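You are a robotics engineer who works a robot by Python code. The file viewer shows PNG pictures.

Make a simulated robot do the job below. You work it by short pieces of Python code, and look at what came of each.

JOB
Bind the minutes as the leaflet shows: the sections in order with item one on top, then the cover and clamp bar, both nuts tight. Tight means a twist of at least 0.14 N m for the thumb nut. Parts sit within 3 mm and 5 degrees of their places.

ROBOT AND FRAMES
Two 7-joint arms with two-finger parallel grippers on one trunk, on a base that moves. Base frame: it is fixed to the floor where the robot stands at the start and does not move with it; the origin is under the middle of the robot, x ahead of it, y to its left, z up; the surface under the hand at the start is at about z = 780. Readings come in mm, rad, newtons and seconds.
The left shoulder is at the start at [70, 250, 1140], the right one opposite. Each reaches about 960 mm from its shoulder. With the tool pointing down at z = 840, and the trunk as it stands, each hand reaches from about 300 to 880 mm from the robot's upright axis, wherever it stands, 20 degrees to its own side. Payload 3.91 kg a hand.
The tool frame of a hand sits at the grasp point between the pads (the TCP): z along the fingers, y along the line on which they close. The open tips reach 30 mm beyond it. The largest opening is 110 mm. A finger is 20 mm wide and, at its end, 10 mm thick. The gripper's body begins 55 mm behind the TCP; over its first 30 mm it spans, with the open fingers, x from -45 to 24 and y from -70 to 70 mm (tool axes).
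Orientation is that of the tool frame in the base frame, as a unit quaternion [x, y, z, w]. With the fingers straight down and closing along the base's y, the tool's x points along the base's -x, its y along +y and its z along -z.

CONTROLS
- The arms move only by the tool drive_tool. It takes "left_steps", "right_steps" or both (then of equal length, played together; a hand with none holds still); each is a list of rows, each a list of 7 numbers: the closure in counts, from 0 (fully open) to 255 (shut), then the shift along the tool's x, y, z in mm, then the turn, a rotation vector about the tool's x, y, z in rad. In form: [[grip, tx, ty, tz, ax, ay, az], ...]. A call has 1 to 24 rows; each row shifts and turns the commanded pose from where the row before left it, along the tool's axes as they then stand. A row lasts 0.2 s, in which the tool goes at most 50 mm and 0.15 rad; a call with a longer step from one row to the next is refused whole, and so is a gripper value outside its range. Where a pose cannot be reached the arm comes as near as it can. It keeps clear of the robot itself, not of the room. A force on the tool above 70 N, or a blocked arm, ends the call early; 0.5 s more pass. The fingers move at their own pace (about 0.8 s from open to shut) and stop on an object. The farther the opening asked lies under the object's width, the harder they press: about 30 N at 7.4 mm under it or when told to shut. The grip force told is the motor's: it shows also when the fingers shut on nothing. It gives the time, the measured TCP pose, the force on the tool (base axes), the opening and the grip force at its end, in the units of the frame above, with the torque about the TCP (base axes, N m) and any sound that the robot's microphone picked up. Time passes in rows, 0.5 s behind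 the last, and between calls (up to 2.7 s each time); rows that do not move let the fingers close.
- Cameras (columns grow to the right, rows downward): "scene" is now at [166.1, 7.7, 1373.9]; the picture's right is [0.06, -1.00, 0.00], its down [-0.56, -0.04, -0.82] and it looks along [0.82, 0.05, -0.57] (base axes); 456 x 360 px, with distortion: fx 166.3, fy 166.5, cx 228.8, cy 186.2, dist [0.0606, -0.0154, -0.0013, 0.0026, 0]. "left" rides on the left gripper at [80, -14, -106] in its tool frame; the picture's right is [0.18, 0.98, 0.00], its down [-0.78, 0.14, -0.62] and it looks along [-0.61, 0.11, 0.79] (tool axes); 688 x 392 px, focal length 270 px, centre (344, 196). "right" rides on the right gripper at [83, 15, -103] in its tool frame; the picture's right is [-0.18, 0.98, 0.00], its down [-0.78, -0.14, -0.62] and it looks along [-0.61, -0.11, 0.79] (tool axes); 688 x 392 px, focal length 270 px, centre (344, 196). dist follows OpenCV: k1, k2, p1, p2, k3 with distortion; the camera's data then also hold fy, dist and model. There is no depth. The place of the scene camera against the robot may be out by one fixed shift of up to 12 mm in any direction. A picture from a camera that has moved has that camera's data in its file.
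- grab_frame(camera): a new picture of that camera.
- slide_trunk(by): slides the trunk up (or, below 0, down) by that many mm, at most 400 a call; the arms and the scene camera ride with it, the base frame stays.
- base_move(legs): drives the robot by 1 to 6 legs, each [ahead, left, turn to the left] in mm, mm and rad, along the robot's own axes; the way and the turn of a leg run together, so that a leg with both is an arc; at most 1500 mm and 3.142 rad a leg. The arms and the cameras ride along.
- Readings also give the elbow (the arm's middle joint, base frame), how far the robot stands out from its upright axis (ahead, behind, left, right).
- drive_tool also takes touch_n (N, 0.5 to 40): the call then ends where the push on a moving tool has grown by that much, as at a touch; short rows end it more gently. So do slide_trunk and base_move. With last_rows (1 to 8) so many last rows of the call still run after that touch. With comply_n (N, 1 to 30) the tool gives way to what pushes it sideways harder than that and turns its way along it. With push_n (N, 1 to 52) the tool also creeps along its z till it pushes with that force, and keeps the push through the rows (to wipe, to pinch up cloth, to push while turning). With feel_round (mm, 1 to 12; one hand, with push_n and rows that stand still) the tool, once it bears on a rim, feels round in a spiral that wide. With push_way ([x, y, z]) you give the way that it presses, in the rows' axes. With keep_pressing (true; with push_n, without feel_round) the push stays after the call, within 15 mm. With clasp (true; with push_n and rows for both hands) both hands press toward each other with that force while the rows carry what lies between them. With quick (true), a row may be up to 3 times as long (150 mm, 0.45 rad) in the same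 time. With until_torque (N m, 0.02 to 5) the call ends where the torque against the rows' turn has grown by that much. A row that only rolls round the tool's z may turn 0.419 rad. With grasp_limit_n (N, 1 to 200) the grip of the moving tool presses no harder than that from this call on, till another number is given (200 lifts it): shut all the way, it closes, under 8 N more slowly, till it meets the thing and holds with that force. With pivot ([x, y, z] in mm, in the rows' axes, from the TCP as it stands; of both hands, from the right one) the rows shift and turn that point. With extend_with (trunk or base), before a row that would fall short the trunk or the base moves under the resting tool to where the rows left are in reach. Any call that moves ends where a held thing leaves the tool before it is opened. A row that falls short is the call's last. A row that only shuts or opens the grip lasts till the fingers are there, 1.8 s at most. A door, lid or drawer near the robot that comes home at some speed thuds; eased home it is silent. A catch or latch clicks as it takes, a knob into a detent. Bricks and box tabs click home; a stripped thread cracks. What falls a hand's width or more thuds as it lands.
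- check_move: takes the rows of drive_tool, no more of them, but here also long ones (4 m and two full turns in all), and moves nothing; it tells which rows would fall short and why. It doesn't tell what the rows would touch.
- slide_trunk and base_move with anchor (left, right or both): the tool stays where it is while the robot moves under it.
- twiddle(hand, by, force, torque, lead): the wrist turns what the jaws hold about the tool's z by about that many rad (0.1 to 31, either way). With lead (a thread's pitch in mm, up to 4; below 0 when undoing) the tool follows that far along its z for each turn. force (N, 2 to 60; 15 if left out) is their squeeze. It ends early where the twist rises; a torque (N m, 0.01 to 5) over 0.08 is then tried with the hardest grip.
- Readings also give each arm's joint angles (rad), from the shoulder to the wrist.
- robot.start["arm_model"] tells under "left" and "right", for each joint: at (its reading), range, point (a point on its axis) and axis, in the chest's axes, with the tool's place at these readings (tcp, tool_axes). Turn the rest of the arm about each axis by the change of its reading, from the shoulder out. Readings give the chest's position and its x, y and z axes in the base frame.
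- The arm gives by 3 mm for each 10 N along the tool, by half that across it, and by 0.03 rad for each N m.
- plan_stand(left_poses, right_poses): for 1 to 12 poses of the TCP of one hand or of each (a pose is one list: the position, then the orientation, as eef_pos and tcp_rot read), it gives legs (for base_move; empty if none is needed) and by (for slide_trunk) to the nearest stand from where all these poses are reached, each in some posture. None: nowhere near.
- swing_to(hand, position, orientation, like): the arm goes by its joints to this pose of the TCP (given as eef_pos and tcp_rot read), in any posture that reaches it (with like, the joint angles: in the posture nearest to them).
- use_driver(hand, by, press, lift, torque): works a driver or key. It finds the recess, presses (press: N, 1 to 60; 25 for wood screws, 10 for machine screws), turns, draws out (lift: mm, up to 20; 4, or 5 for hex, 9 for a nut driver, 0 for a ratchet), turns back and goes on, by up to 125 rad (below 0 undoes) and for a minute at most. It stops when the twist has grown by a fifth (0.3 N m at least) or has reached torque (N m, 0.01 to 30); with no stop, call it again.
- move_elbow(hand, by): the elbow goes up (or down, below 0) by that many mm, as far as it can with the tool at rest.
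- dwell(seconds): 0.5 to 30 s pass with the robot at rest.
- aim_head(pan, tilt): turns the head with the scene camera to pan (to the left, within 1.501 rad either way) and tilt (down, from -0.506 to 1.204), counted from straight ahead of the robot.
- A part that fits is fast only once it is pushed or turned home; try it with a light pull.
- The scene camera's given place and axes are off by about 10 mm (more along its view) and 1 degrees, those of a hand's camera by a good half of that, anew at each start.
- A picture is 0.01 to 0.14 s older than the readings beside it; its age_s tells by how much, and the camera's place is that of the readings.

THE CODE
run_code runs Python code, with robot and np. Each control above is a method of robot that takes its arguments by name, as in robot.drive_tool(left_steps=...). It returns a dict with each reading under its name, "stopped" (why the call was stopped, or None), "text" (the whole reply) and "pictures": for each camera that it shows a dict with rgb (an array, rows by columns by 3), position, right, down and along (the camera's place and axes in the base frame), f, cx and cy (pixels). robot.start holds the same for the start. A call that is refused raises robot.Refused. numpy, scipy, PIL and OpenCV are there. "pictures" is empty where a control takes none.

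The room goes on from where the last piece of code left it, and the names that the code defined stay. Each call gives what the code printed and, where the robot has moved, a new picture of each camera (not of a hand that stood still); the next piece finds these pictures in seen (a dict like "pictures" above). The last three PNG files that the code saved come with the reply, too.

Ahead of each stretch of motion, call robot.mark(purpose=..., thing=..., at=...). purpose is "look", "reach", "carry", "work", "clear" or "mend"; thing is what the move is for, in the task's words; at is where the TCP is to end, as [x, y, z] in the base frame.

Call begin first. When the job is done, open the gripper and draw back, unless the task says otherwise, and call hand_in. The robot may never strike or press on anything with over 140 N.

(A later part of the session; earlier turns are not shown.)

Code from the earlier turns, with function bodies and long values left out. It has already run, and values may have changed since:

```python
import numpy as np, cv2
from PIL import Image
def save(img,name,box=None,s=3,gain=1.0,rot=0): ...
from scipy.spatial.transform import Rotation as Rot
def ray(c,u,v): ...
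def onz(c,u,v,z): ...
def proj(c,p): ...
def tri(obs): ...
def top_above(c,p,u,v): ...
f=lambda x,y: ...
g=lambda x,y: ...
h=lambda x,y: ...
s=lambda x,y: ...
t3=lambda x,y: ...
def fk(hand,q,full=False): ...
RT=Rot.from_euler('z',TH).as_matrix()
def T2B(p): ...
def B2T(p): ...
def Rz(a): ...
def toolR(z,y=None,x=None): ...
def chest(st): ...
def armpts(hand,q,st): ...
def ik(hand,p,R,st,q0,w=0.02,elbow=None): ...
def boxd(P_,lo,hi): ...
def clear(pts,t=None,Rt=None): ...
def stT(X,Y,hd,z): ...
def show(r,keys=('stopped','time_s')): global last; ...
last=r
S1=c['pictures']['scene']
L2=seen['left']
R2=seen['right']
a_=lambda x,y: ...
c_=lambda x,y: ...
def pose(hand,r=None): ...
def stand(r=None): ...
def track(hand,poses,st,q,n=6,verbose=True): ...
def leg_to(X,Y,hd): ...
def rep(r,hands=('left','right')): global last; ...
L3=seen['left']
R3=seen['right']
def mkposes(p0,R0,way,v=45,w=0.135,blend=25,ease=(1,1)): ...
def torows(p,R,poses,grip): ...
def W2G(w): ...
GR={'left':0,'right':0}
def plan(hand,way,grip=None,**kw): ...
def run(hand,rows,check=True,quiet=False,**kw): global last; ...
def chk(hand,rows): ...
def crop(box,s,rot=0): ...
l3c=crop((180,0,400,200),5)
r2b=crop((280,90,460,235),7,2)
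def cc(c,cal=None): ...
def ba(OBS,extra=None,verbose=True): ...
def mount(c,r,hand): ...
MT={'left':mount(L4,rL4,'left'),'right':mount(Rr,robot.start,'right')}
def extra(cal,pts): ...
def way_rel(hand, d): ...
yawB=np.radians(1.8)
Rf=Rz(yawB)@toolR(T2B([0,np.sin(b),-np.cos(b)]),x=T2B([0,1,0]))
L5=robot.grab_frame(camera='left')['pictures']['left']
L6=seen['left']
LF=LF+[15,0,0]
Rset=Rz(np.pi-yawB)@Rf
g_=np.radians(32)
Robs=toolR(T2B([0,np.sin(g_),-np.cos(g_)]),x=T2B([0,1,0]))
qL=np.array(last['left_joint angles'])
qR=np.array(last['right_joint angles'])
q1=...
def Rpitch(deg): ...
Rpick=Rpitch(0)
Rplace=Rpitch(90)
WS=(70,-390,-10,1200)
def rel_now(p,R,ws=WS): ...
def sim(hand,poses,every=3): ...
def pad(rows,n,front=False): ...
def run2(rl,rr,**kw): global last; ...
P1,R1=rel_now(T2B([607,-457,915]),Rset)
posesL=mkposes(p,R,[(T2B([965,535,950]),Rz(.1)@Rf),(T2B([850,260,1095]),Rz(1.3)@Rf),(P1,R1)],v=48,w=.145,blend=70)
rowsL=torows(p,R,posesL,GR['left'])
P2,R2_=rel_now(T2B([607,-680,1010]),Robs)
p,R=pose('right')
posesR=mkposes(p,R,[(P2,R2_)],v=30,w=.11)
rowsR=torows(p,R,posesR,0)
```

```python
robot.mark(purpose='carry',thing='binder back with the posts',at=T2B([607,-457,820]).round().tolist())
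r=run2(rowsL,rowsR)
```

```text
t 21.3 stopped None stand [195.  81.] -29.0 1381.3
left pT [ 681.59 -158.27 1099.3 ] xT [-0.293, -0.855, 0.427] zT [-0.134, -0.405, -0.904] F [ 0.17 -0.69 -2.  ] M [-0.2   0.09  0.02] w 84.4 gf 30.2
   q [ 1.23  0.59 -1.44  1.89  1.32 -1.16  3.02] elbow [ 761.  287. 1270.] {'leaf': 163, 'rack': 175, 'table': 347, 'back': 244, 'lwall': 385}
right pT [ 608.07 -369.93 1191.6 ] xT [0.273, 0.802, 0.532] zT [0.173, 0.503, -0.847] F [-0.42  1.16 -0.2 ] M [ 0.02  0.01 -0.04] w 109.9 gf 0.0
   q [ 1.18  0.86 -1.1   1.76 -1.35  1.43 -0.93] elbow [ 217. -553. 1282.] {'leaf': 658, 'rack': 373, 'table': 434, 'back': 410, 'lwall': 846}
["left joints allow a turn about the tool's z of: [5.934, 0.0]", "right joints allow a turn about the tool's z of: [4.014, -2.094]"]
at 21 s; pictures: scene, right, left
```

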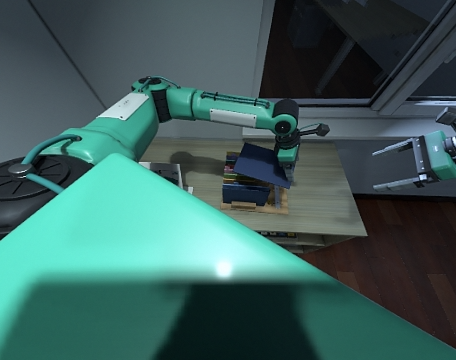

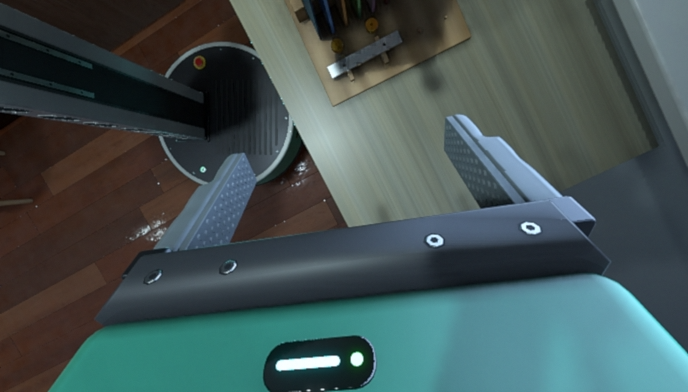

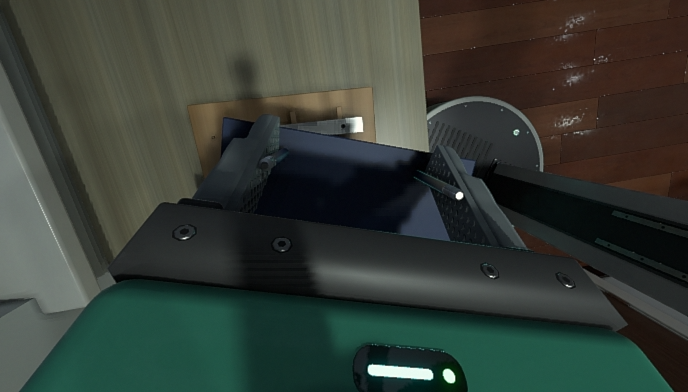

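```python
L7=seen['left'];L7['hand']='left';R7=seen['right'];R7['hand']='right'
lg=leg_to(70,-400,-10);print(lg)
r=robot.base_move(legs=[lg]);last=r
if not r['stopped']: r=robot.slide_trunk(by=-180)
rep(r)
```

```text
[42.511935048083515, -497.5137935623835, 0.3318559720628874]
t 27.6 stopped None stand [  65. -410.] -10.3 1202.4
left pT [ 599.48 -481.12  919.6 ] xT [0.001, -0.904, 0.427] zT [0.006, -0.427, -0.904] F [-0.13 -0.72 -3.1 ] M [-0.19 -0.01  0.01] w 84.4 gf 29.8
   q [ 1.22  0.59 -1.44  1.89  1.32 -1.16  3.02] elbow [ 529.  -32. 1088.] {'leaf': 274, 'rack': 88, 'table': 167, 'back': 401, 'lwall': 705}
right pT [ 596.68 -703.67 1011.6 ] xT [-0.005, 0.847, 0.532] zT [-0.002, 0.532, -0.847] F [-0.62  0.14  0.4 ] M [0.02 0.   0.  ] w 109.9 gf 0.2
   q [ 1.18  0.86 -1.1   1.75 -1.35  1.43 -0.93] elbow [ 287. -998. 1104.] {'leaf': 935, 'rack': 560, 'table': 309, 'back': 403, 'lwall': 1342}
at 28 s; pictures: scene, right, left
```

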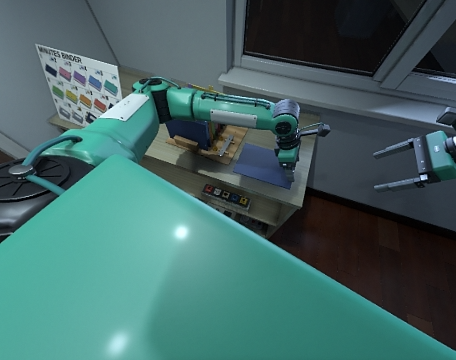

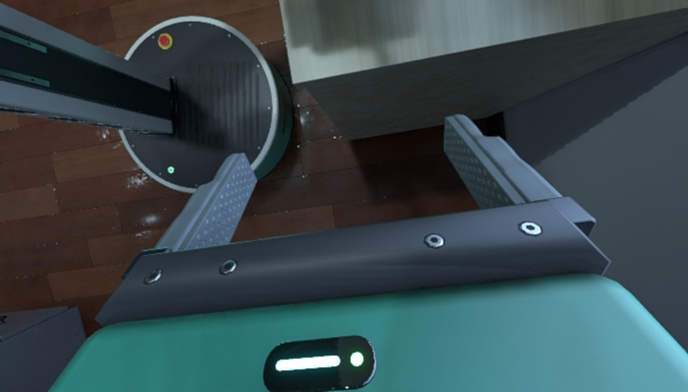

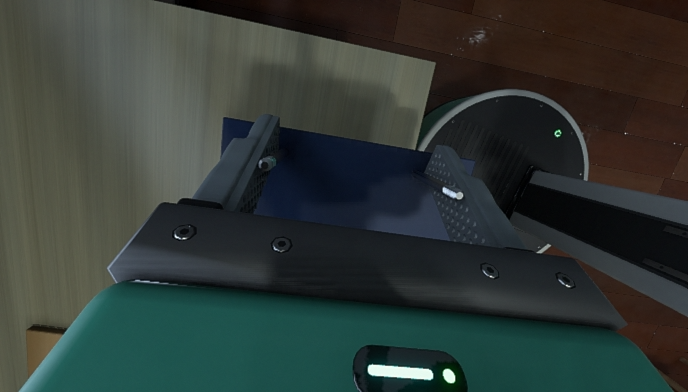

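```python
L8=seen['left'];L8['hand']='left';R8=seen['right'];R8['hand']='right'
save(L8['rgb'],'a.png',(380,30,480,160),8,1.6)
save(R8['rgb'],'b.png',(250,0,380,110),8,1.4)
for c,pts in ((L8,[(435.5,62),(417,148),(130,0)]),(R8,[(292.5,84),(279.5,0),(688,5)]),(L7,[(419,0),(429,145)]),(R7,[(230,0),(345,224),(657,148)])):
    print([B2T(onz(cc(c),u,v,780)).round(1).tolist() for u,v in pts])
print(B2T(tri([(cc(L8),435.5,62),(cc(R8),292.5,84)])[0]),tri([(cc(L8),435.5,62),(cc(R8),292.5,84)])[1])
```

```text
[[527.5, -575.3, 780.0], [525.8, -496.8, 780.0], [788.6, -572.3, 780.0]]
[[524.4, -577.1, 780.0], [526.0, -472.5, 780.0], [986.4, -576.5, 780.0]]
[[526.3, -338.4, 780.0], [527.8, -128.3, 780.0]]
[[531.2, 44.6, 780.0], [524.9, -447.4, 780.0], [1089.5, -577.6, 780.0]]
[ 524.9 -576.2  776.4] [1.3, 1.3]
at 28 s; pictures: a.png, b.png
```

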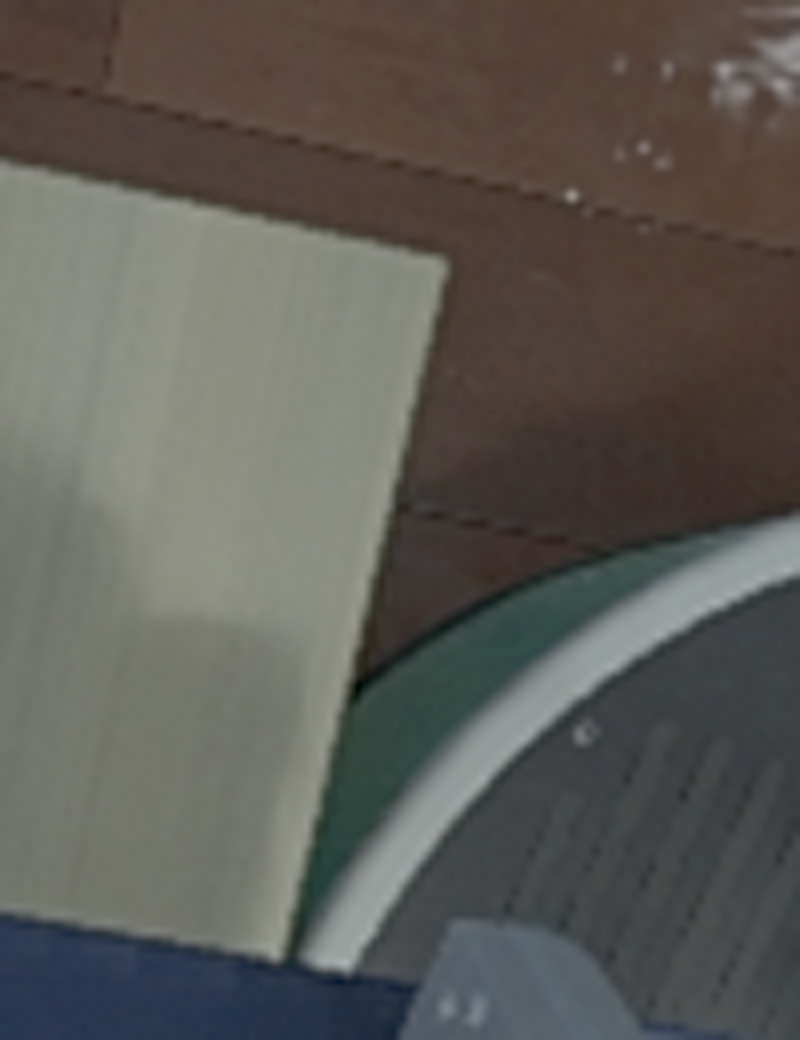

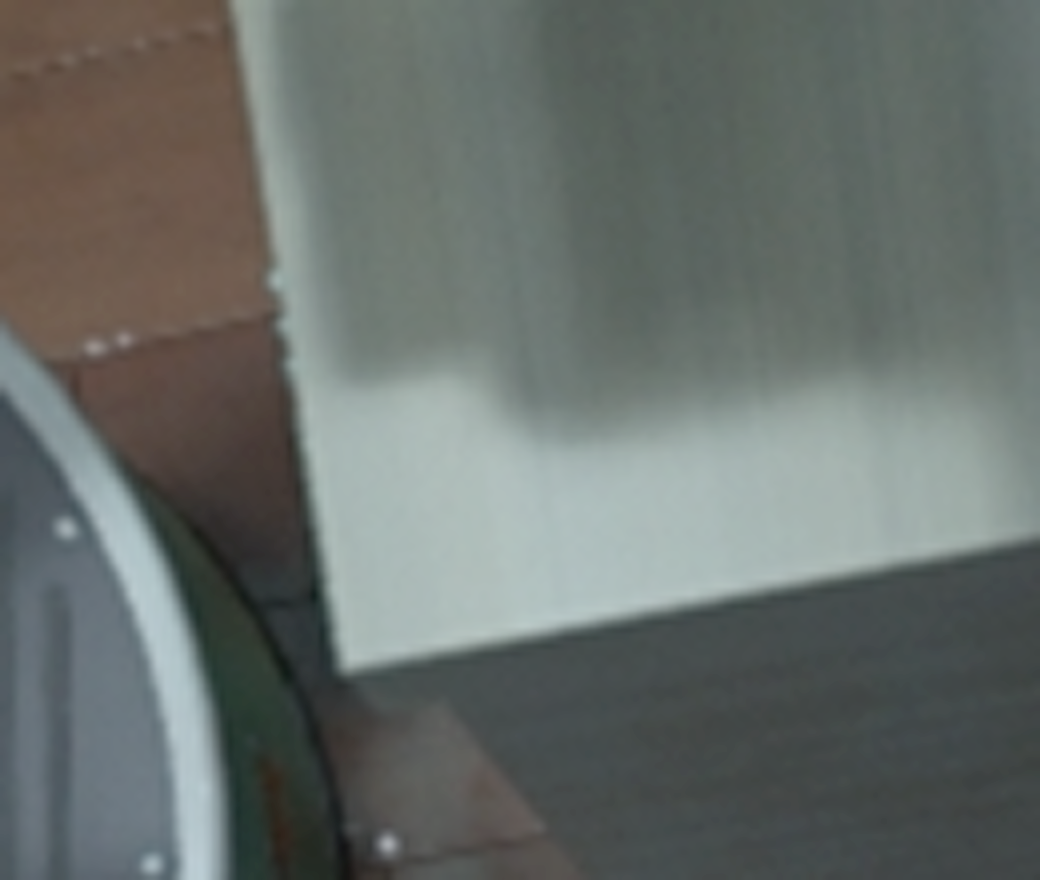

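```python
p,R=pose('left')
ps=T2B([603,-479,820.7])
robot.mark(purpose='carry',thing='binder back with the posts',at=ps.round().tolist())
rows=plan('left',[(ps+[0,0,7],Rset)],v=28);chk('left',rows)
r=run('left',rows)
r=run('left',plan('left',[(ps+[0,0,-3],Rset)],v=3),touch_n=3.5)
```

```text
5 rows: every row is in reach
t 29.6 stopped None stand [  65. -410.] -10.3 1201.3
left pT [ 605.57 -477.7   827.7 ] xT [0.003, -0.905, 0.425] zT [0.001, -0.425, -0.905] F [-0.45  0.46 -2.4 ] M [-0.18  0.04 -0.01] w 84.4 gf 30.3
   q [ 1.1   0.57 -1.5   1.77  1.23 -1.04  2.94] elbow [ 514.  -39. 1045.] {'leaf': 273, 'rack': 43, 'table': 76, 'back': 394, 'lwall': 710}
["left joints allow a turn about the tool's z of: [5.934, -0.175]"]
t 31.1 stopped stopped in row 5 (left hand): the force on the tool changed by as much as was asked; the commanded pose now lies on the row's line, as far along as the tool got stand [  65. -410.] -10.3 1201.2
left pT [ 603.17 -477.84  820.3 ] xT [0.003, -0.905, 0.425] zT [0.001, -0.425, -0.905] F [ 0.49  0.15 -2.6 ] M [-0.2  -0.02  0.02] w 84.4 gf 29.9
   q [ 1.09  0.57 -1.5   1.77  1.22 -1.03  2.94] elbow [ 516.  -38. 1042.] {'leaf': 274, 'rack': 41, 'table': 68, 'back': 396, 'lwall': 711}
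["left joints allow a turn about the tool's z of: [5.934, -0.175]", "stopped in row 5 (left hand): the force on the tool changed by as much as was asked; the commanded pose now lies on the row's line, as far along as the tool got"]
at 31 s; pictures: scene, left
```

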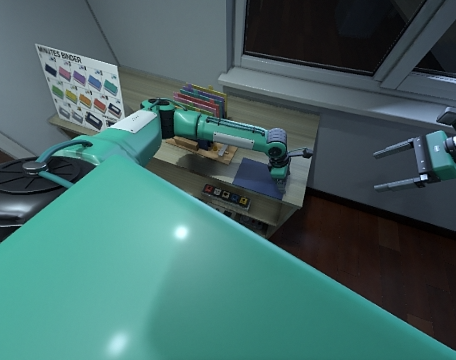

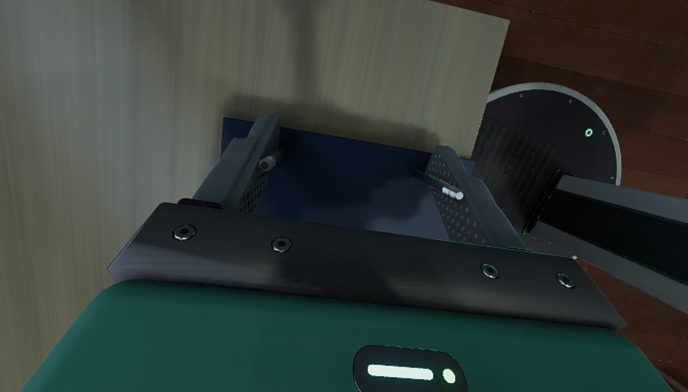

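```python
L9=seen['left'];L9['hand']='left';rL9=last
def camtcp(c):
    m=MT[c['hand']];Rc=np.c_[c['right'],c['down'],c['along']];Rm=np.c_[m['right'],m['down'],m['along']]
    U,_,Vt=np.linalg.svd(Rc@Rm.T);R=U@Vt
    return np.array(c['position'])-R@m['position'],R
print('tcp by camera',B2T(camtcp(L9)[0]),B2T(camtcp(L8)[0]),B2T(camtcp(L7)[0]),B2T(camtcp(L6)[0]),B2T(camtcp(L5)[0]))
r3c=crop((230,0,530,240),4)
RE={'cover':[(R2,*r2b(810,593)),(R3,*r3c(1015,142))],'blue':[(R2,*r2b(813,525)),(R3,*r3c(1030,190))],'orange':[(R2,*r2b(808,441)),(R3,*r3c(1055,253))],
'green':[(R2,*r2b(807,363)),(L3,*l3c(206,60)),(R3,*r3c(1078,312))],'pink':[(R2,*r2b(803,291)),(L3,*l3c(245,150)),(R3,*r3c(1099,368))],'red':[(R2,*r2b(800,221)),(L3,*l3c(288,236)),(R3,*r3c(1119,420))],
'teal':[(R2,*r2b(797,155)),(L3,*l3c(326,316)),(R3,*r3c(1137,470))],'purple':[(R2,*r2b(794,93)),(L3,*l3c(361,390)),(R3,*r3c(1155,517))],'yellow':[(L3,*l3c(392,461)),(R3,*r3c(1174,561))]}
RK={}
for k,o in RE.items():
    p,e=tri([(cc(c),u,v) for c,u,v in o]);RK[k]=p;print(k,B2T(p),e)
for k,o in {'red':[(R2,*r2b(117,240)),(L3,*l3c(865,42))],'teal':[(R2,*r2b(133,173)),(L3,*l3c(884,135))]}.items():
    p,e=tri([(cc(c),u,v) for c,u,v in o]);d=B2T(p-RK[k]);print(k,'left end',B2T(p),e,np.linalg.norm(d),np.degrees(np.arctan2(-d[0],d[1])))
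save(L2['rgb'],'a.png',(50,0,240,170),7,1.6,2)
```

```text
tcp by camera [ 601.86 -478.28  821.19] [ 599.24 -481.26  920.35] [ 681.61 -158.74 1099.32] [981.52 561.78 834.93] [977.97 564.97 821.03]
cover [ 658.27 -113.53  930.75] [0.9, 0.9]
blue [ 675.83 -116.23  935.01] [1.6, 1.6]
orange [ 702.96 -117.24  934.75] [1.6, 1.6]
green [ 730.55 -118.74  933.51] [1.4, 0.3, 1.6]
pink [ 756.51 -120.36  934.54] [1.1, 0.5, 1.3]
red [ 783.85 -121.53  933.68] [1.2, 0.4, 1.5]
teal [ 810.95 -123.03  933.29] [1.3, 0.4, 1.5]
purple [ 837.68 -124.37  933.39] [1.3, 0.3, 1.4]
yellow [ 864.04 -126.12  933.65] [1.0, 1.0]
red left end [795.92  88.09 933.98] [0.4, 0.4] 209.9712750892536 -3.297465495756796
teal left end [822.56  86.45 934.32] [0.3, 0.3] 209.80747224437008 -3.1709460284868376
at 31 s; pictures: a.png
```

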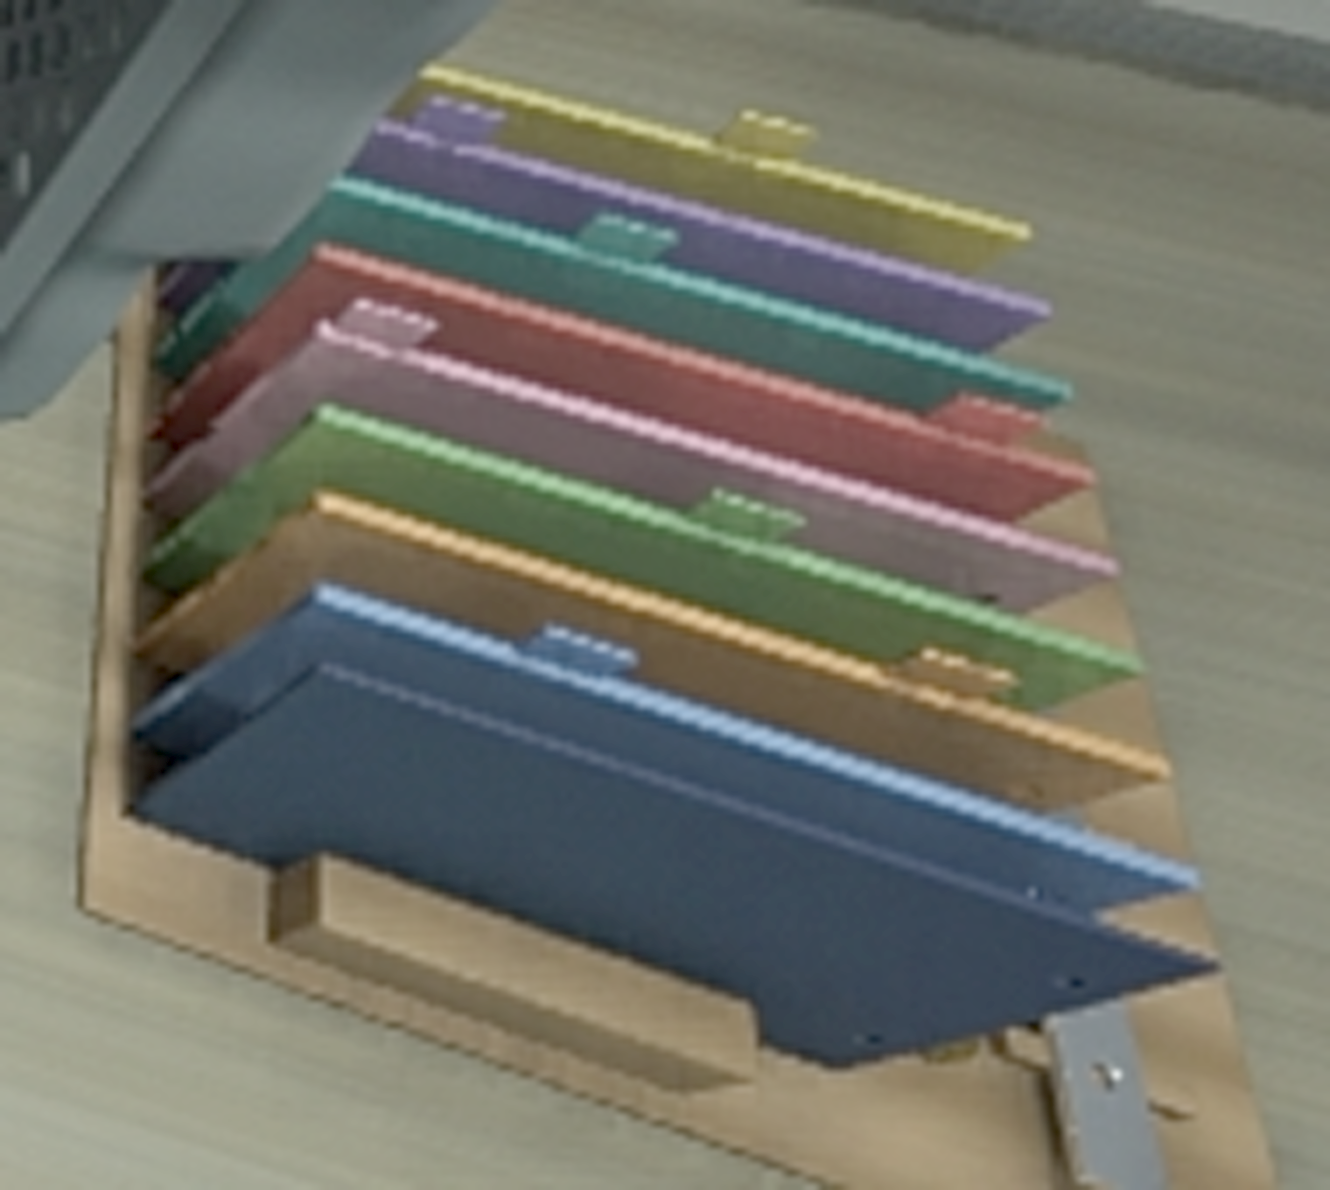

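```python
m=cc(MT['left']);ta=crop((190,95,290,195),10)
for xy in [(644,176),(520,148),(460,155),(360,260),(282,382),(130,385),(0,520)]:
    o,d=ray(m,*ta(*xy));print('finger',o+d*(10-o[0])/d[0])
RYAW=np.radians(-3.2);UR=T2B([-np.sin(RYAW),np.cos(RYAW),0]);NR=T2B([np.cos(RYAW),np.sin(RYAW),0])
Rpk=toolR([0,0,-1],x=UR);UG=70
def pickpt(k,z): 
    p=RK[k]+UR*UG;return np.array([p[0],p[1],z])
g_=np.radians(23);Robs=toolR(T2B([0,np.sin(g_),-np.cos(g_)]),x=T2B([0,1,0]))
pobs=T2B([603,-512,1000])-Robs@cc(MT['right'])['position'];print('obs tcp',B2T(pobs))
p,R=pose('left')
posesL=mkposes(p,R,[(p+T2B([0,8,75]),R),(T2B([690,-280,1015]),Rz(-1.65)@toolR(T2B([0,-.2,-1]),x=T2B([0,-1,0]))),(pickpt('pink',992),Rpk)],v=48,w=.148,blend=50,ease=(0,1))
print(len(posesL));sim('left',posesL)
rowsL=[[W2G(104),0,0,0,0,0,0]]+torows(p,R,posesL,lambda i,n:W2G(104) if i<6 else W2G(max(12,104-(i-5)*9)))
p,R=pose('right');posesR=mkposes(p,R,[(pobs,Robs)],v=25,w=.11);print(len(posesR));sim('right',posesR,5)
rowsR=pad(torows(p,R,posesR,0),len(rowsL),front=True)
print(len(rowsL),robot.check_move(left_steps=rowsL[:24],right_steps=rowsR[:24])['text'])
```

```text
finger [ 10.   -54.53  28.01]
finger [ 10.   -60.75  28.7 ]
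finger [ 10.   -63.04  26.73]
finger [ 10.   -63.61  14.17]
finger [ 10.   -62.82   2.23]
finger [ 10.   -68.06  -0.03]
finger [ 10.   -68.32 -11.4 ]
obs tcp [ 590.05 -536.71  875.9 ]
24
   2 [ 617. -440.  914.] e0 [ 1.22  0.65 -1.43  1.83  1.46 -1.2   2.62] [ 529.  -10. 1093.]
   5 [ 640. -390.  946.] e0 [ 1.29  0.69 -1.4   1.76  1.63 -1.39  2.07] [ 529.    6. 1118.]
   8 [ 663. -340.  977.] e0 [ 1.37  0.72 -1.4   1.69  1.7  -1.58  1.57] [ 529.   15. 1143.]
   11 [ 686. -289. 1009.] e0 [ 1.44  0.75 -1.41  1.64  1.67 -1.74  1.08] [ 526.   25. 1167.]
   14 [ 706. -227. 1010.] e0 [ 1.45  0.85 -1.42  1.63  1.6  -1.76  0.53] [ 507.   56. 1173.]
   17 [ 726. -162. 1003.] e0 [ 1.45  0.95 -1.43  1.61  1.54 -1.72 -0.04] [ 481.   89. 1176.]
   20 [746. -97. 997.] e0 [ 1.44  1.05 -1.43  1.56  1.51 -1.64 -0.63] [ 454.  117. 1177.]
   23 [760. -50. 992.] e0 [ 1.43  1.1  -1.42  1.49  1.51 -1.59 -1.06] [ 437.  131. 1177.]
  worst {'leaf': 213, 'rack': 59, 'table': 116, 'back': 240, 'lwall': 543}
11
   4 [ 594. -626.  949.] e0 [ 1.13  0.73 -1.21  1.8  -1.54  1.35 -0.78] [ 326. -967. 1076.]
   9 [ 590. -544.  882.] e0 [ 1.09  0.55 -1.33  1.76 -1.74  1.29 -0.63] [ 366. -913. 1043.]
   10 [ 590. -537.  876.] e0 [ 1.08  0.53 -1.34  1.75 -1.75  1.29 -0.62] [ 369. -908. 1041.]
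  worst {'leaf': 740, 'rack': 345, 'table': 126, 'back': 402, 'lwall': 1215}
25 every row is in reach
at 31 s; pictures: scene
```

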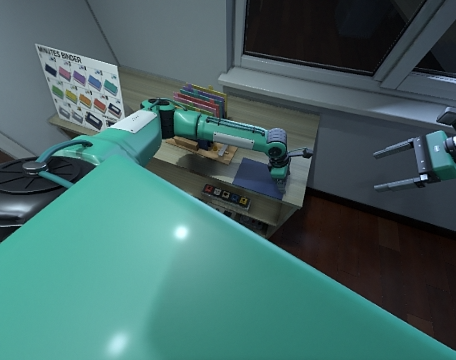

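```python
p,R=pose('left')
print([(B2T(a-p).round().tolist(),round(Rot.from_matrix(R.T@b_).magnitude(),2)) for a,b_ in posesL[:3]])
robot.mark(purpose='clear',thing='binder back with the posts',at=(p+[0,0,40]).round().tolist())
r=run('left',[[W2G(106),0,0,0,0,0,0]]+torows(p,R,[(p+[0,0,15],R),(p+[0,0,45],R)],W2G(106)),quiet=True)
p,R=pose('left')
posesL=mkposes(p,R,[(p+T2B([0,8,35]),Rz(-.1)@R),(T2B([690,-280,1015]),Rz(-1.65)@toolR(T2B([0,-.2,-1]),x=T2B([0,-1,0]))),(pickpt('pink',992),Rpk)],v=48,w=.148,blend=50,ease=(0,1))
rowsL=torows(p,R,posesL,lambda i,n:W2G(106) if i<4 else W2G(max(13,106-(i-3)*9)))
p,R=pose('right');rowsR=pad(torows(p,R,mkposes(p,R,[(pobs,Robs)],v=25,w=.11),0),len(rowsL),front=True)
robot.mark(purpose='reach',thing='pink section (item eight)',at=pickpt('pink',943).round().tolist())
r=run2(rowsL,rowsR)
```

```text
[([0.0, 6.0, 47.0], 0.01), ([6.0, 21.0, 82.0], 0.11), ([14.0, 38.0, 94.0], 0.26)]
t 38.0 stopped None stand [  65. -410.] -10.3 1200.4
left pT [760.28 -49.59 992.5 ] xT [0.051, 0.999, 0.003] zT [0.003, 0.003, -1.0] F [ 0.14  0.62 -0.3 ] M [0.01 0.   0.  ] w 12.8 gf 0.1
   q [ 1.45  1.11 -1.44  1.5   1.51 -1.59 -1.06] elbow [ 431.  132. 1181.] {'leaf': 213, 'rack': 80, 'table': 252, 'back': 240, 'lwall': 542}
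right pT [ 587.93 -536.02  875.9 ] xT [0.001, 0.921, 0.39] zT [0.002, 0.39, -0.921] F [ 0.15 -0.49 -0.5 ] M [-0.01  0.03 -0.05] w 109.9 gf 0.1
   q [ 1.09  0.53 -1.34  1.76 -1.76  1.29 -0.6 ] elbow [ 365. -907. 1044.] {'leaf': 739, 'rack': 344, 'table': 126, 'back': 412, 'lwall': 1214}
["left joints allow a turn about the tool's z of: [1.92, -4.014]", "right joints allow a turn about the tool's z of: [3.665, -2.269]"]
at 38 s; pictures: scene, right, left
```

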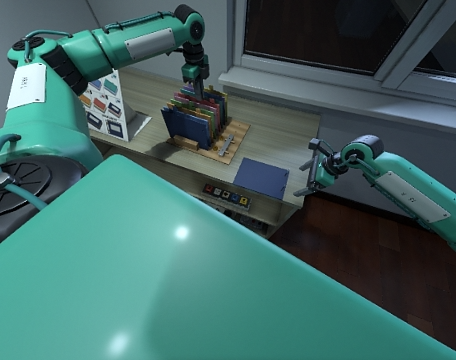

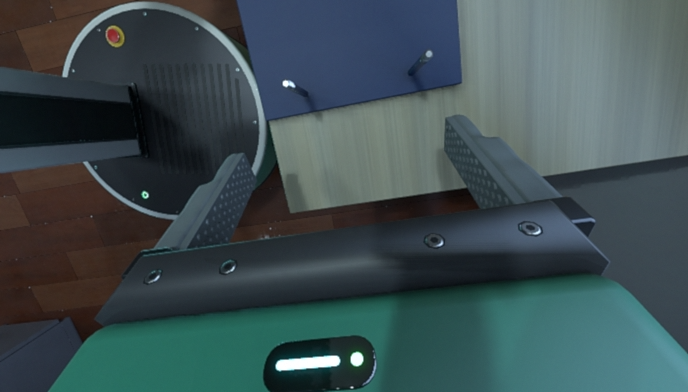

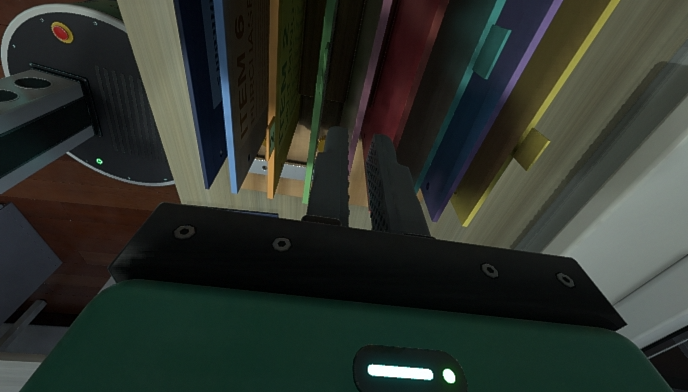

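```python
L10=seen['left'];L10['hand']='left';R10=seen['right'];R10['hand']='right';r10=last
print('tcp by cam',B2T(camtcp(L10)[0]),B2T(camtcp(R10)[0]))
def rectify(c,O,ex,ey,xr,yr,s=4):
    xs=np.arange(xr[0],xr[1],1/s);ys=np.arange(yr[0],yr[1],1/s)
    X,Y=np.meshgrid(xs,ys);Pw=O+X.reshape(-1,1)*ex+Y.reshape(-1,1)*ey
    uv=proj(c,Pw).astype(np.float32)
    return cv2.remap(c['rgb'],uv[:,0].reshape(X.shape),uv[:,1].reshape(X.shape),cv2.INTER_CUBIC)
def gam(a,g): return (255*(a/255.)**(1/g)).clip(0,255).astype(np.uint8)
O=np.array([*RK['pink'][:2],933.5])
im=gam(rectify(cc(L10),O,NR,-UR,(-120,125),(-165,20),5),1.8).copy()
for k in RK:
    x=int(((RK[k]-O)@NR+120)*5);y=int((-(RK[k]-O)@UR+165)*5);cv2.drawMarker(im,(x,y),(255,0,0),cv2.MARKER_CROSS,14,1)
    print(k,round((RK[k]-O)@NR,1),round((RK[k]-O)@UR,1))
tc,Rt=camtcp(L10);print('tcp n,u',(tc-O)@NR,(tc-O)@UR,(pose('left')[0]-O)@NR)
Image.fromarray(im).save('a.png')
save(R10['rgb'],'b.png',(260,30,470,130),7,1.3)
save(L10['rgb'],'c.png',(170,0,400,215),5,1.9)
```

```text
tcp by cam [760.38 -48.79 993.15] [ 588.06 -534.87  876.14]
cover -98.5 1.3
blue -80.8 -0.4
orange -53.6 0.1
green -26.0 0.2
pink 0.0 0.0
red 27.4 0.4
teal 54.5 0.4
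purple 81.3 0.5
yellow 107.7 0.2
tcp n,u -0.13265629917422522 71.67282957300381 -0.18935267411731746
at 38 s; pictures: a.png, b.png, c.png
```

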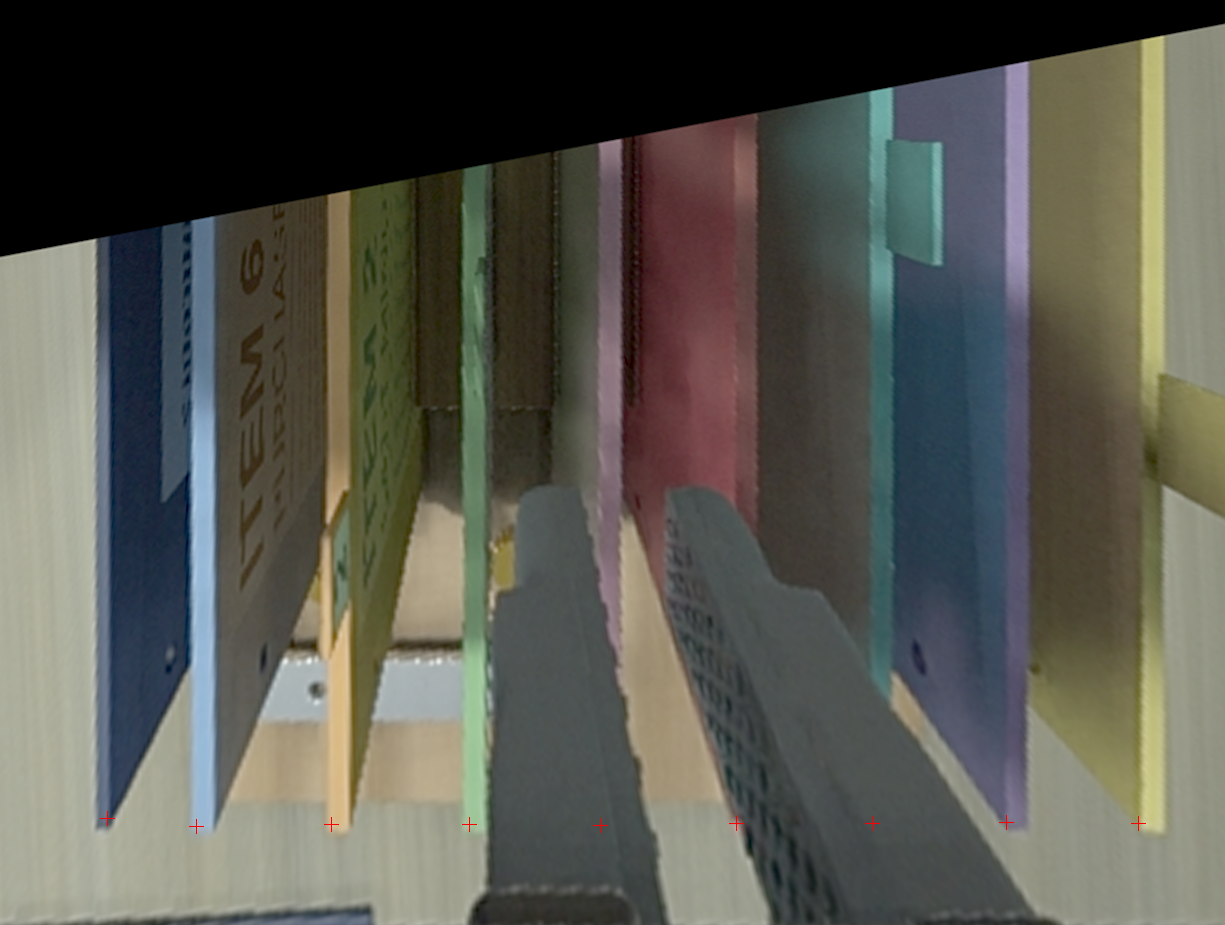

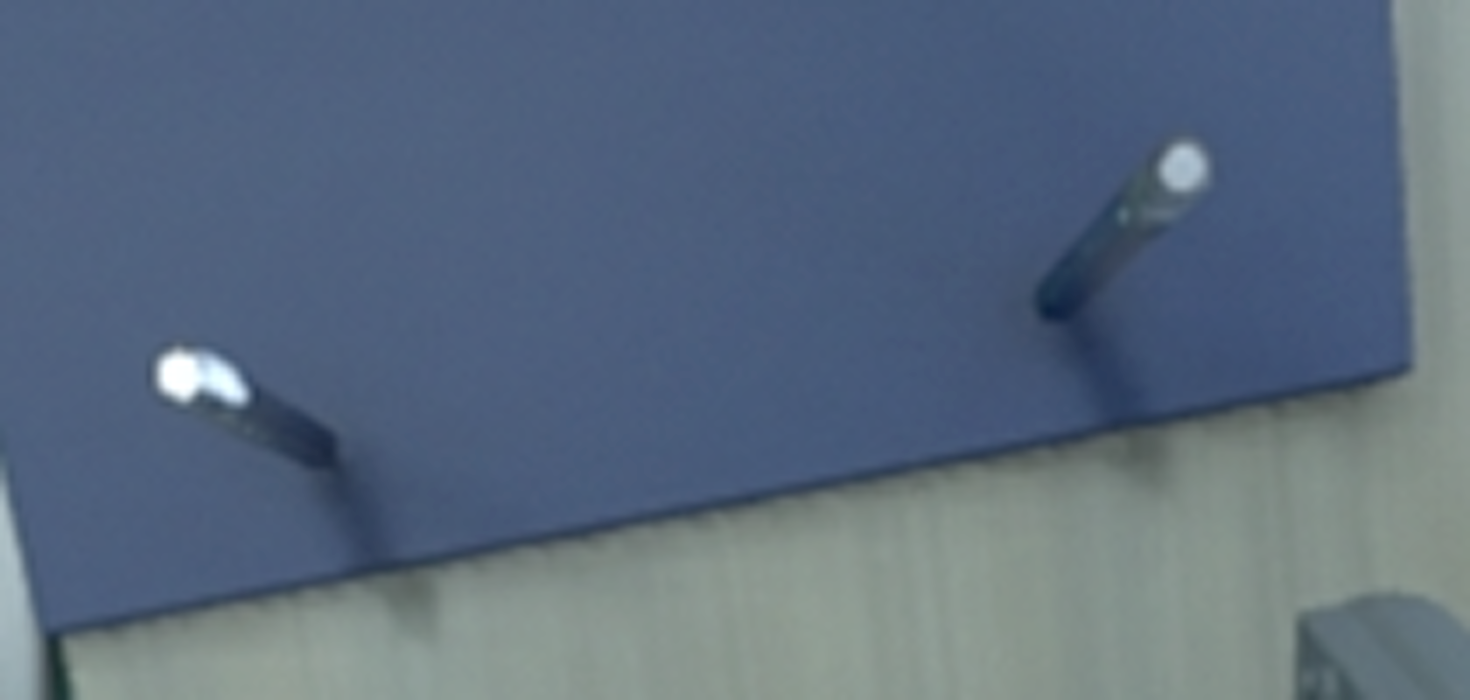

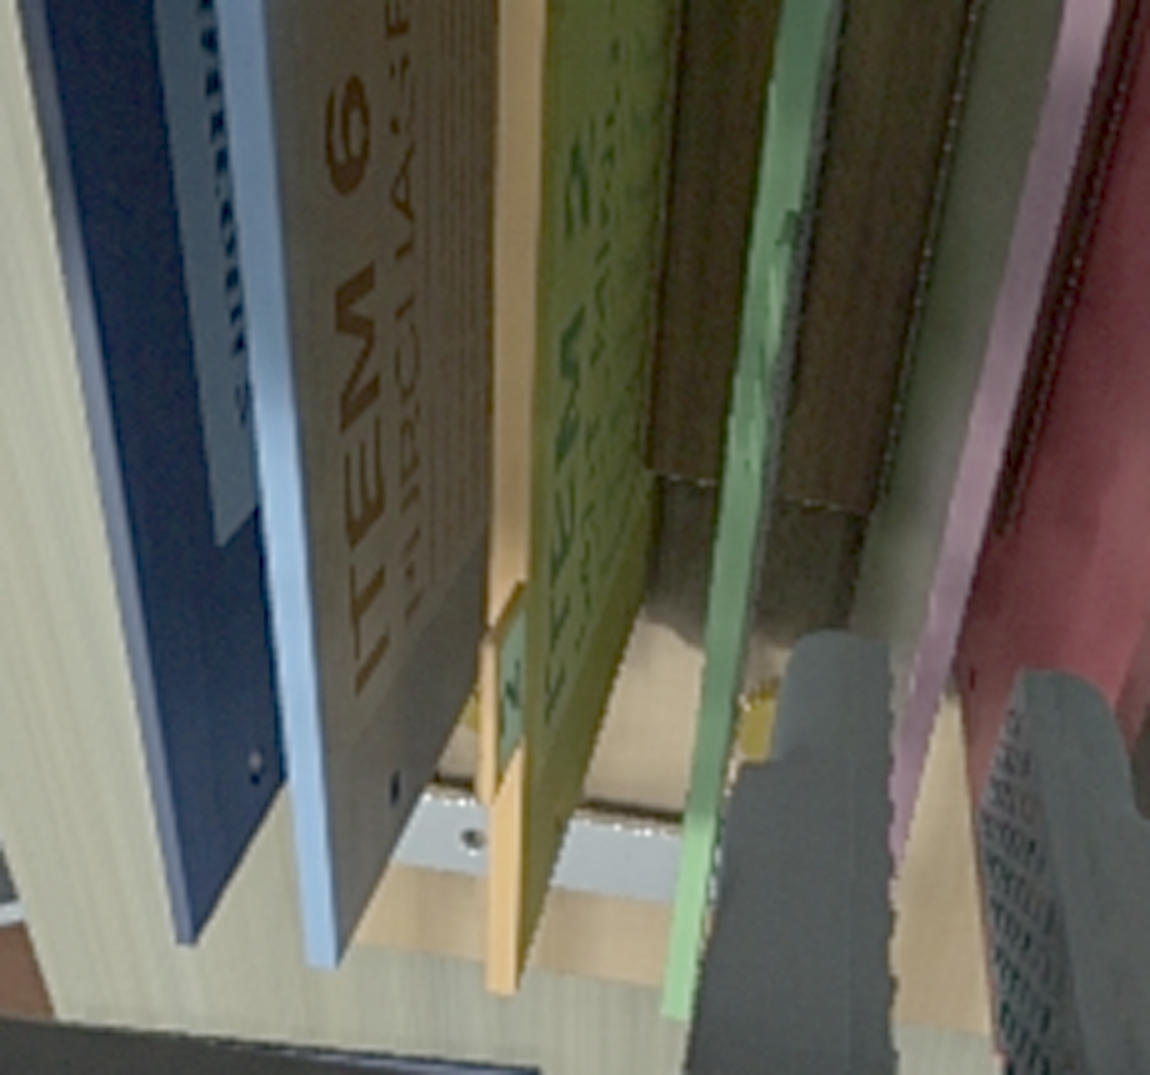

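```python
NS=dict(cover=-99.4,blue=-79.2,orange=-52.2,green=-25.0,pink=2.2,red=29.2,teal=56.4,purple=83.4,yellow=110.6)
def pickpt(k,z,ug=None):
    p=O+NR*(NS[k]-.7)+UR*((ug or UG)-1.2);return np.array([p[0],p[1],z])
def pair(c,uv1,uv2,D=80.,z0=834.):
    c=cc(c);a=onz(c,*uv1,z0);b_=onz(c,*uv2,z0);o=c['position'];k=D/np.linalg.norm(a-b_)
    return o+(a-o)*k,o+(b_-o)*k
rb=crop((260,30,470,130),7)
PN,PF=pair(R10,rb(178,376),rb(1183,167));print('tips',B2T(PN),B2T(PF))
print('feet',[B2T(x) for x in pair(R10,rb(320,452),rb(1054,303))],'corners',B2T(onz(cc(R10),*rb(50,636),782)),B2T(onz(cc(R10),*rb(1411,370),782)))
robot.mark(purpose='reach',thing='pink section (item eight)',at=pickpt('pink',941).round().tolist())
rows=plan('left',[(pickpt('pink',972),Rpk),(pickpt('pink',941),Rpk)],v=22,blend=8)+[[255,0,0,0,0,0,0]]
r=run('left',rows)
def placepose(PN,PF,dz,hole=np.array([-57.,0,42.5])):
    d=PF-PN;d[2]=0;R=toolR(d,y=[0,0,1])
    return PN+[0,0,dz]-R@hole,R
def pitchR(deg,Rend):
    return Rpk@Rot.from_rotvec(Rot.from_matrix(Rpk.T@Rend).as_rotvec()*deg/90).as_matrix()
def carry_way(k,ph,Rh):
    p0=pickpt(k,941);x0=B2T(p0)[0]
    return [(p0+[0,0,58],Rpk),(p0+[0,0,72]-UR*235,Rpk),(T2B([(x0+540)/2-25,-345,975]),pitchR(45,Rh)),(ph+T2B([10,28,38]),pitchR(85,Rh)),(ph,Rh)]
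ph,Rh=placepose(PN,PF,9);print(B2T(ph))
p,R=pose('left');posesL=mkposes(p,R,carry_way('pink',ph,Rh),v=48,w=.145,blend=30)
print(len(posesL));sim('left',posesL,2)
def sheetlow(poses):
    for p,R in poses:
        C=np.array([[x,0,z] for x in (-70,140) for z in (7,158)])@R.T+p;C=C@RT
        print(B2T(p).round(),'low %.0f'%C[:,2].min(),'Y %.0f %.0f'%(C[:,1].min(),C[:,1].max()),'X %.0f %.0f'%(C[:,0].min(),C[:,0].max()))
sheetlow(posesL)
rowsL=torows(p,R,posesL,255);chk('left',rowsL)
```

```text
tips [ 561.02 -480.9   838.6 ] [ 641.02 -480.57  838.6 ]
feet [array([ 560.86, -481.12,  781.72]), array([ 640.86, -480.69,  781.72])] corners [ 526.3  -494.81  782.  ] [ 676.44 -493.98  782.  ]
t 39.7 stopped None stand [  65. -410.] -10.3 1200.3
left pT [759.5  -50.87 942.  ] xT [0.057, 0.998, 0.0] zT [0.0, 0.0, -1.0] F [ 0.21 -1.08  0.  ] M [-0.05 -0.06  0.03] w 3.9 gf 30.2
   q [ 1.37  1.1  -1.45  1.48  1.48 -1.5  -1.07] elbow [ 431.  127. 1163.] {'leaf': 208, 'rack': 29, 'table': 201, 'back': 241, 'lwall': 545}
["left joints allow a turn about the tool's z of: [1.92, -4.014]"]
[ 518.28 -424.08  847.6 ]
19
   1 [ 761.  -72. 1000.] e0 [ 1.44  1.07 -1.42  1.51  1.51 -1.6  -1.02] [ 446.  124. 1178.]
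   3 [ 756. -163. 1006.] e0 [ 1.46  0.94 -1.43  1.57  1.51 -1.63 -0.83] [ 483.   87. 1177.]
   5 [ 750. -255. 1011.] e0 [ 1.47  0.78 -1.43  1.57  1.5  -1.64 -0.67] [ 521.   35. 1176.]
   7 [ 716. -302. 1003.] e0 [ 1.45  0.78 -1.45  1.8   1.31 -1.54 -0.43] [ 521.   35. 1169.]
   9 [ 673. -323.  989.] e0 [ 1.4   0.81 -1.5   2.07  0.97 -1.51 -0.16] [ 514.   43. 1155.]
   11 [ 630. -343.  975.] e0 [ 1.33  0.76 -1.59  2.25  0.56 -1.61  0.07] [ 519.   28. 1130.]
   13 [ 590. -364.  942.] e0 [ 1.23  0.65 -1.77  2.31  0.1  -1.79  0.24] [ 527.   -9. 1087.]
   15 [ 552. -384.  907.] e0 [ 1.13  0.5  -1.98  2.24 -0.32 -1.99  0.34] [ 530.  -62. 1040.]
   17 [ 522. -413.  862.] e0 [ 0.84  0.42 -1.92  2.05 -0.78 -2.01  0.21] [477. -83. 948.]
   18 [ 518. -424.  848.] e0 [ 0.81  0.38 -1.92  1.98 -0.83 -2.01  0.22] [471. -95. 936.]
  worst {'leaf': 210, 'rack': 52, 'table': 41, 'back': 239, 'lwall': 544}
[760. -51. 965.] low 807 Y -121 88 X 756 768
[ 761.  -72. 1000.] low 842 Y -142 68 X 757 769
[ 758. -118. 1003.] low 845 Y -188 22 X 754 766
[ 756. -163. 1006.] low 848 Y -233 -24 X 752 763
[ 753. -209. 1008.] low 850 Y -279 -69 X 749 761
[ 750. -255. 1011.] low 853 Y -324 -115 X 747 758
[ 738. -291. 1010.] low 852 Y -362 -152 X 734 756
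[ 716. -302. 1003.] low 848 Y -373 -162 X 714 756
[ 694. -312.  996.] low 847 Y -383 -173 X 694 754
[ 673. -323.  989.] low 849 Y -394 -183 X 673 752
[ 651. -333.  983.] low 854 Y -404 -193 X 653 748
[ 630. -343.  975.] low 860 Y -415 -203 X 633 743
[ 610. -353.  960.] low 861 Y -425 -214 X 614 737
[ 590. -364.  942.] low 862 Y -435 -224 X 595 729
[ 571. -374.  925.] low 864 Y -445 -234 X 577 718
[ 552. -384.  907.] low 867 Y -454 -244 X 558 705
[ 532. -395.  888.] low 869 Y -465 -255 X 539 689
[ 522. -413.  862.] low 857 Y -483 -273 X 529 680
[ 518. -424.  848.] low 848 Y -494 -283 X 525 677
19 rows: every row is in reach
at 40 s; pictures: scene, left
```

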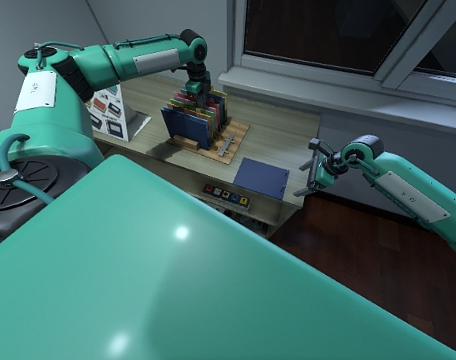

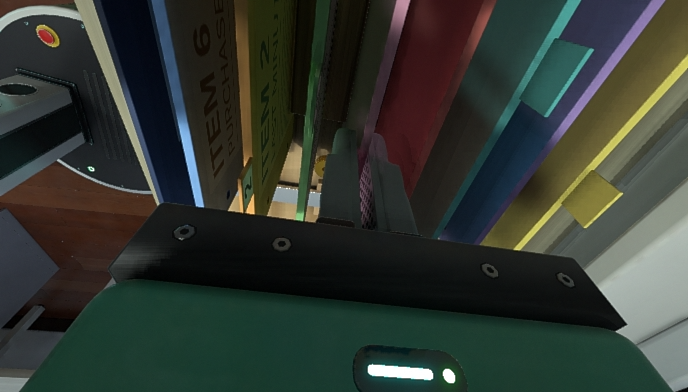

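```python
robot.mark(purpose='carry',thing='pink section (item eight)',at=(ph-[0,0,50]).round().tolist())
r=run('left',rowsL)
```

```text
t 44.1 stopped None stand [  65. -410.] -10.3 1202.5
left pT [ 517.54 -426.82  847.  ] xT [-0.004, 1.0, 0.001] zT [1.0, 0.004, -0.009] F [-0.71  0.03 -0.8 ] M [-0.06  0.08 -0.03] w 3.9 gf 29.2
   q [ 0.77  0.4  -1.87  1.98 -0.86 -1.97  0.18] elbow [455. -88. 928.] {'leaf': 316, 'rack': 90, 'table': 42, 'back': 550, 'lwall': 761}
["left joints allow a turn about the tool's z of: [3.142, -3.142]"]
at 44 s; pictures: scene, left
```

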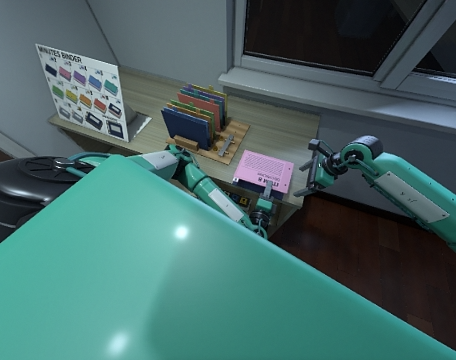

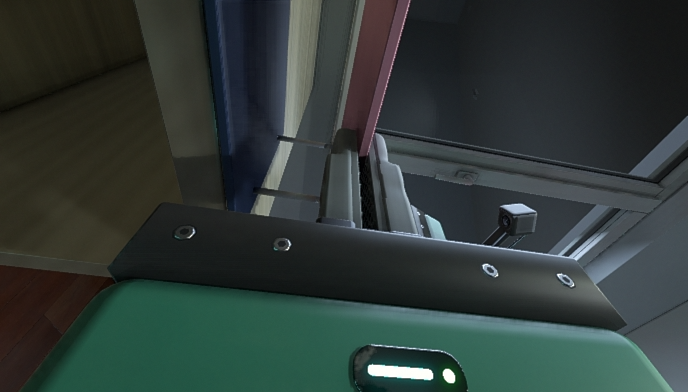

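```python
def grab(hn):
    c=robot.grab_frame(camera=hn)['pictures'][hn];c['hand']=hn;return c
R11=grab('right');L11=grab('left')
print(R11['position']-R10['position'],R11['along']-R10['along'],'tcp by cam',B2T(camtcp(L11)[0]))
save(R11['rgb'],'a.png',None,2,1.2)
save(R11['rgb'],'b.png',(260,30,470,130),7,1.2)
save(L11['rgb'],'c.png',(200,20,480,240),5,1.8)
```

```text
[ 0.2 -1.2 -1.5] [ 0.  0. -0.] tcp by cam [ 518.7  -425.86  847.56]
at 44 s; pictures: a.png, b.png, c.png
```

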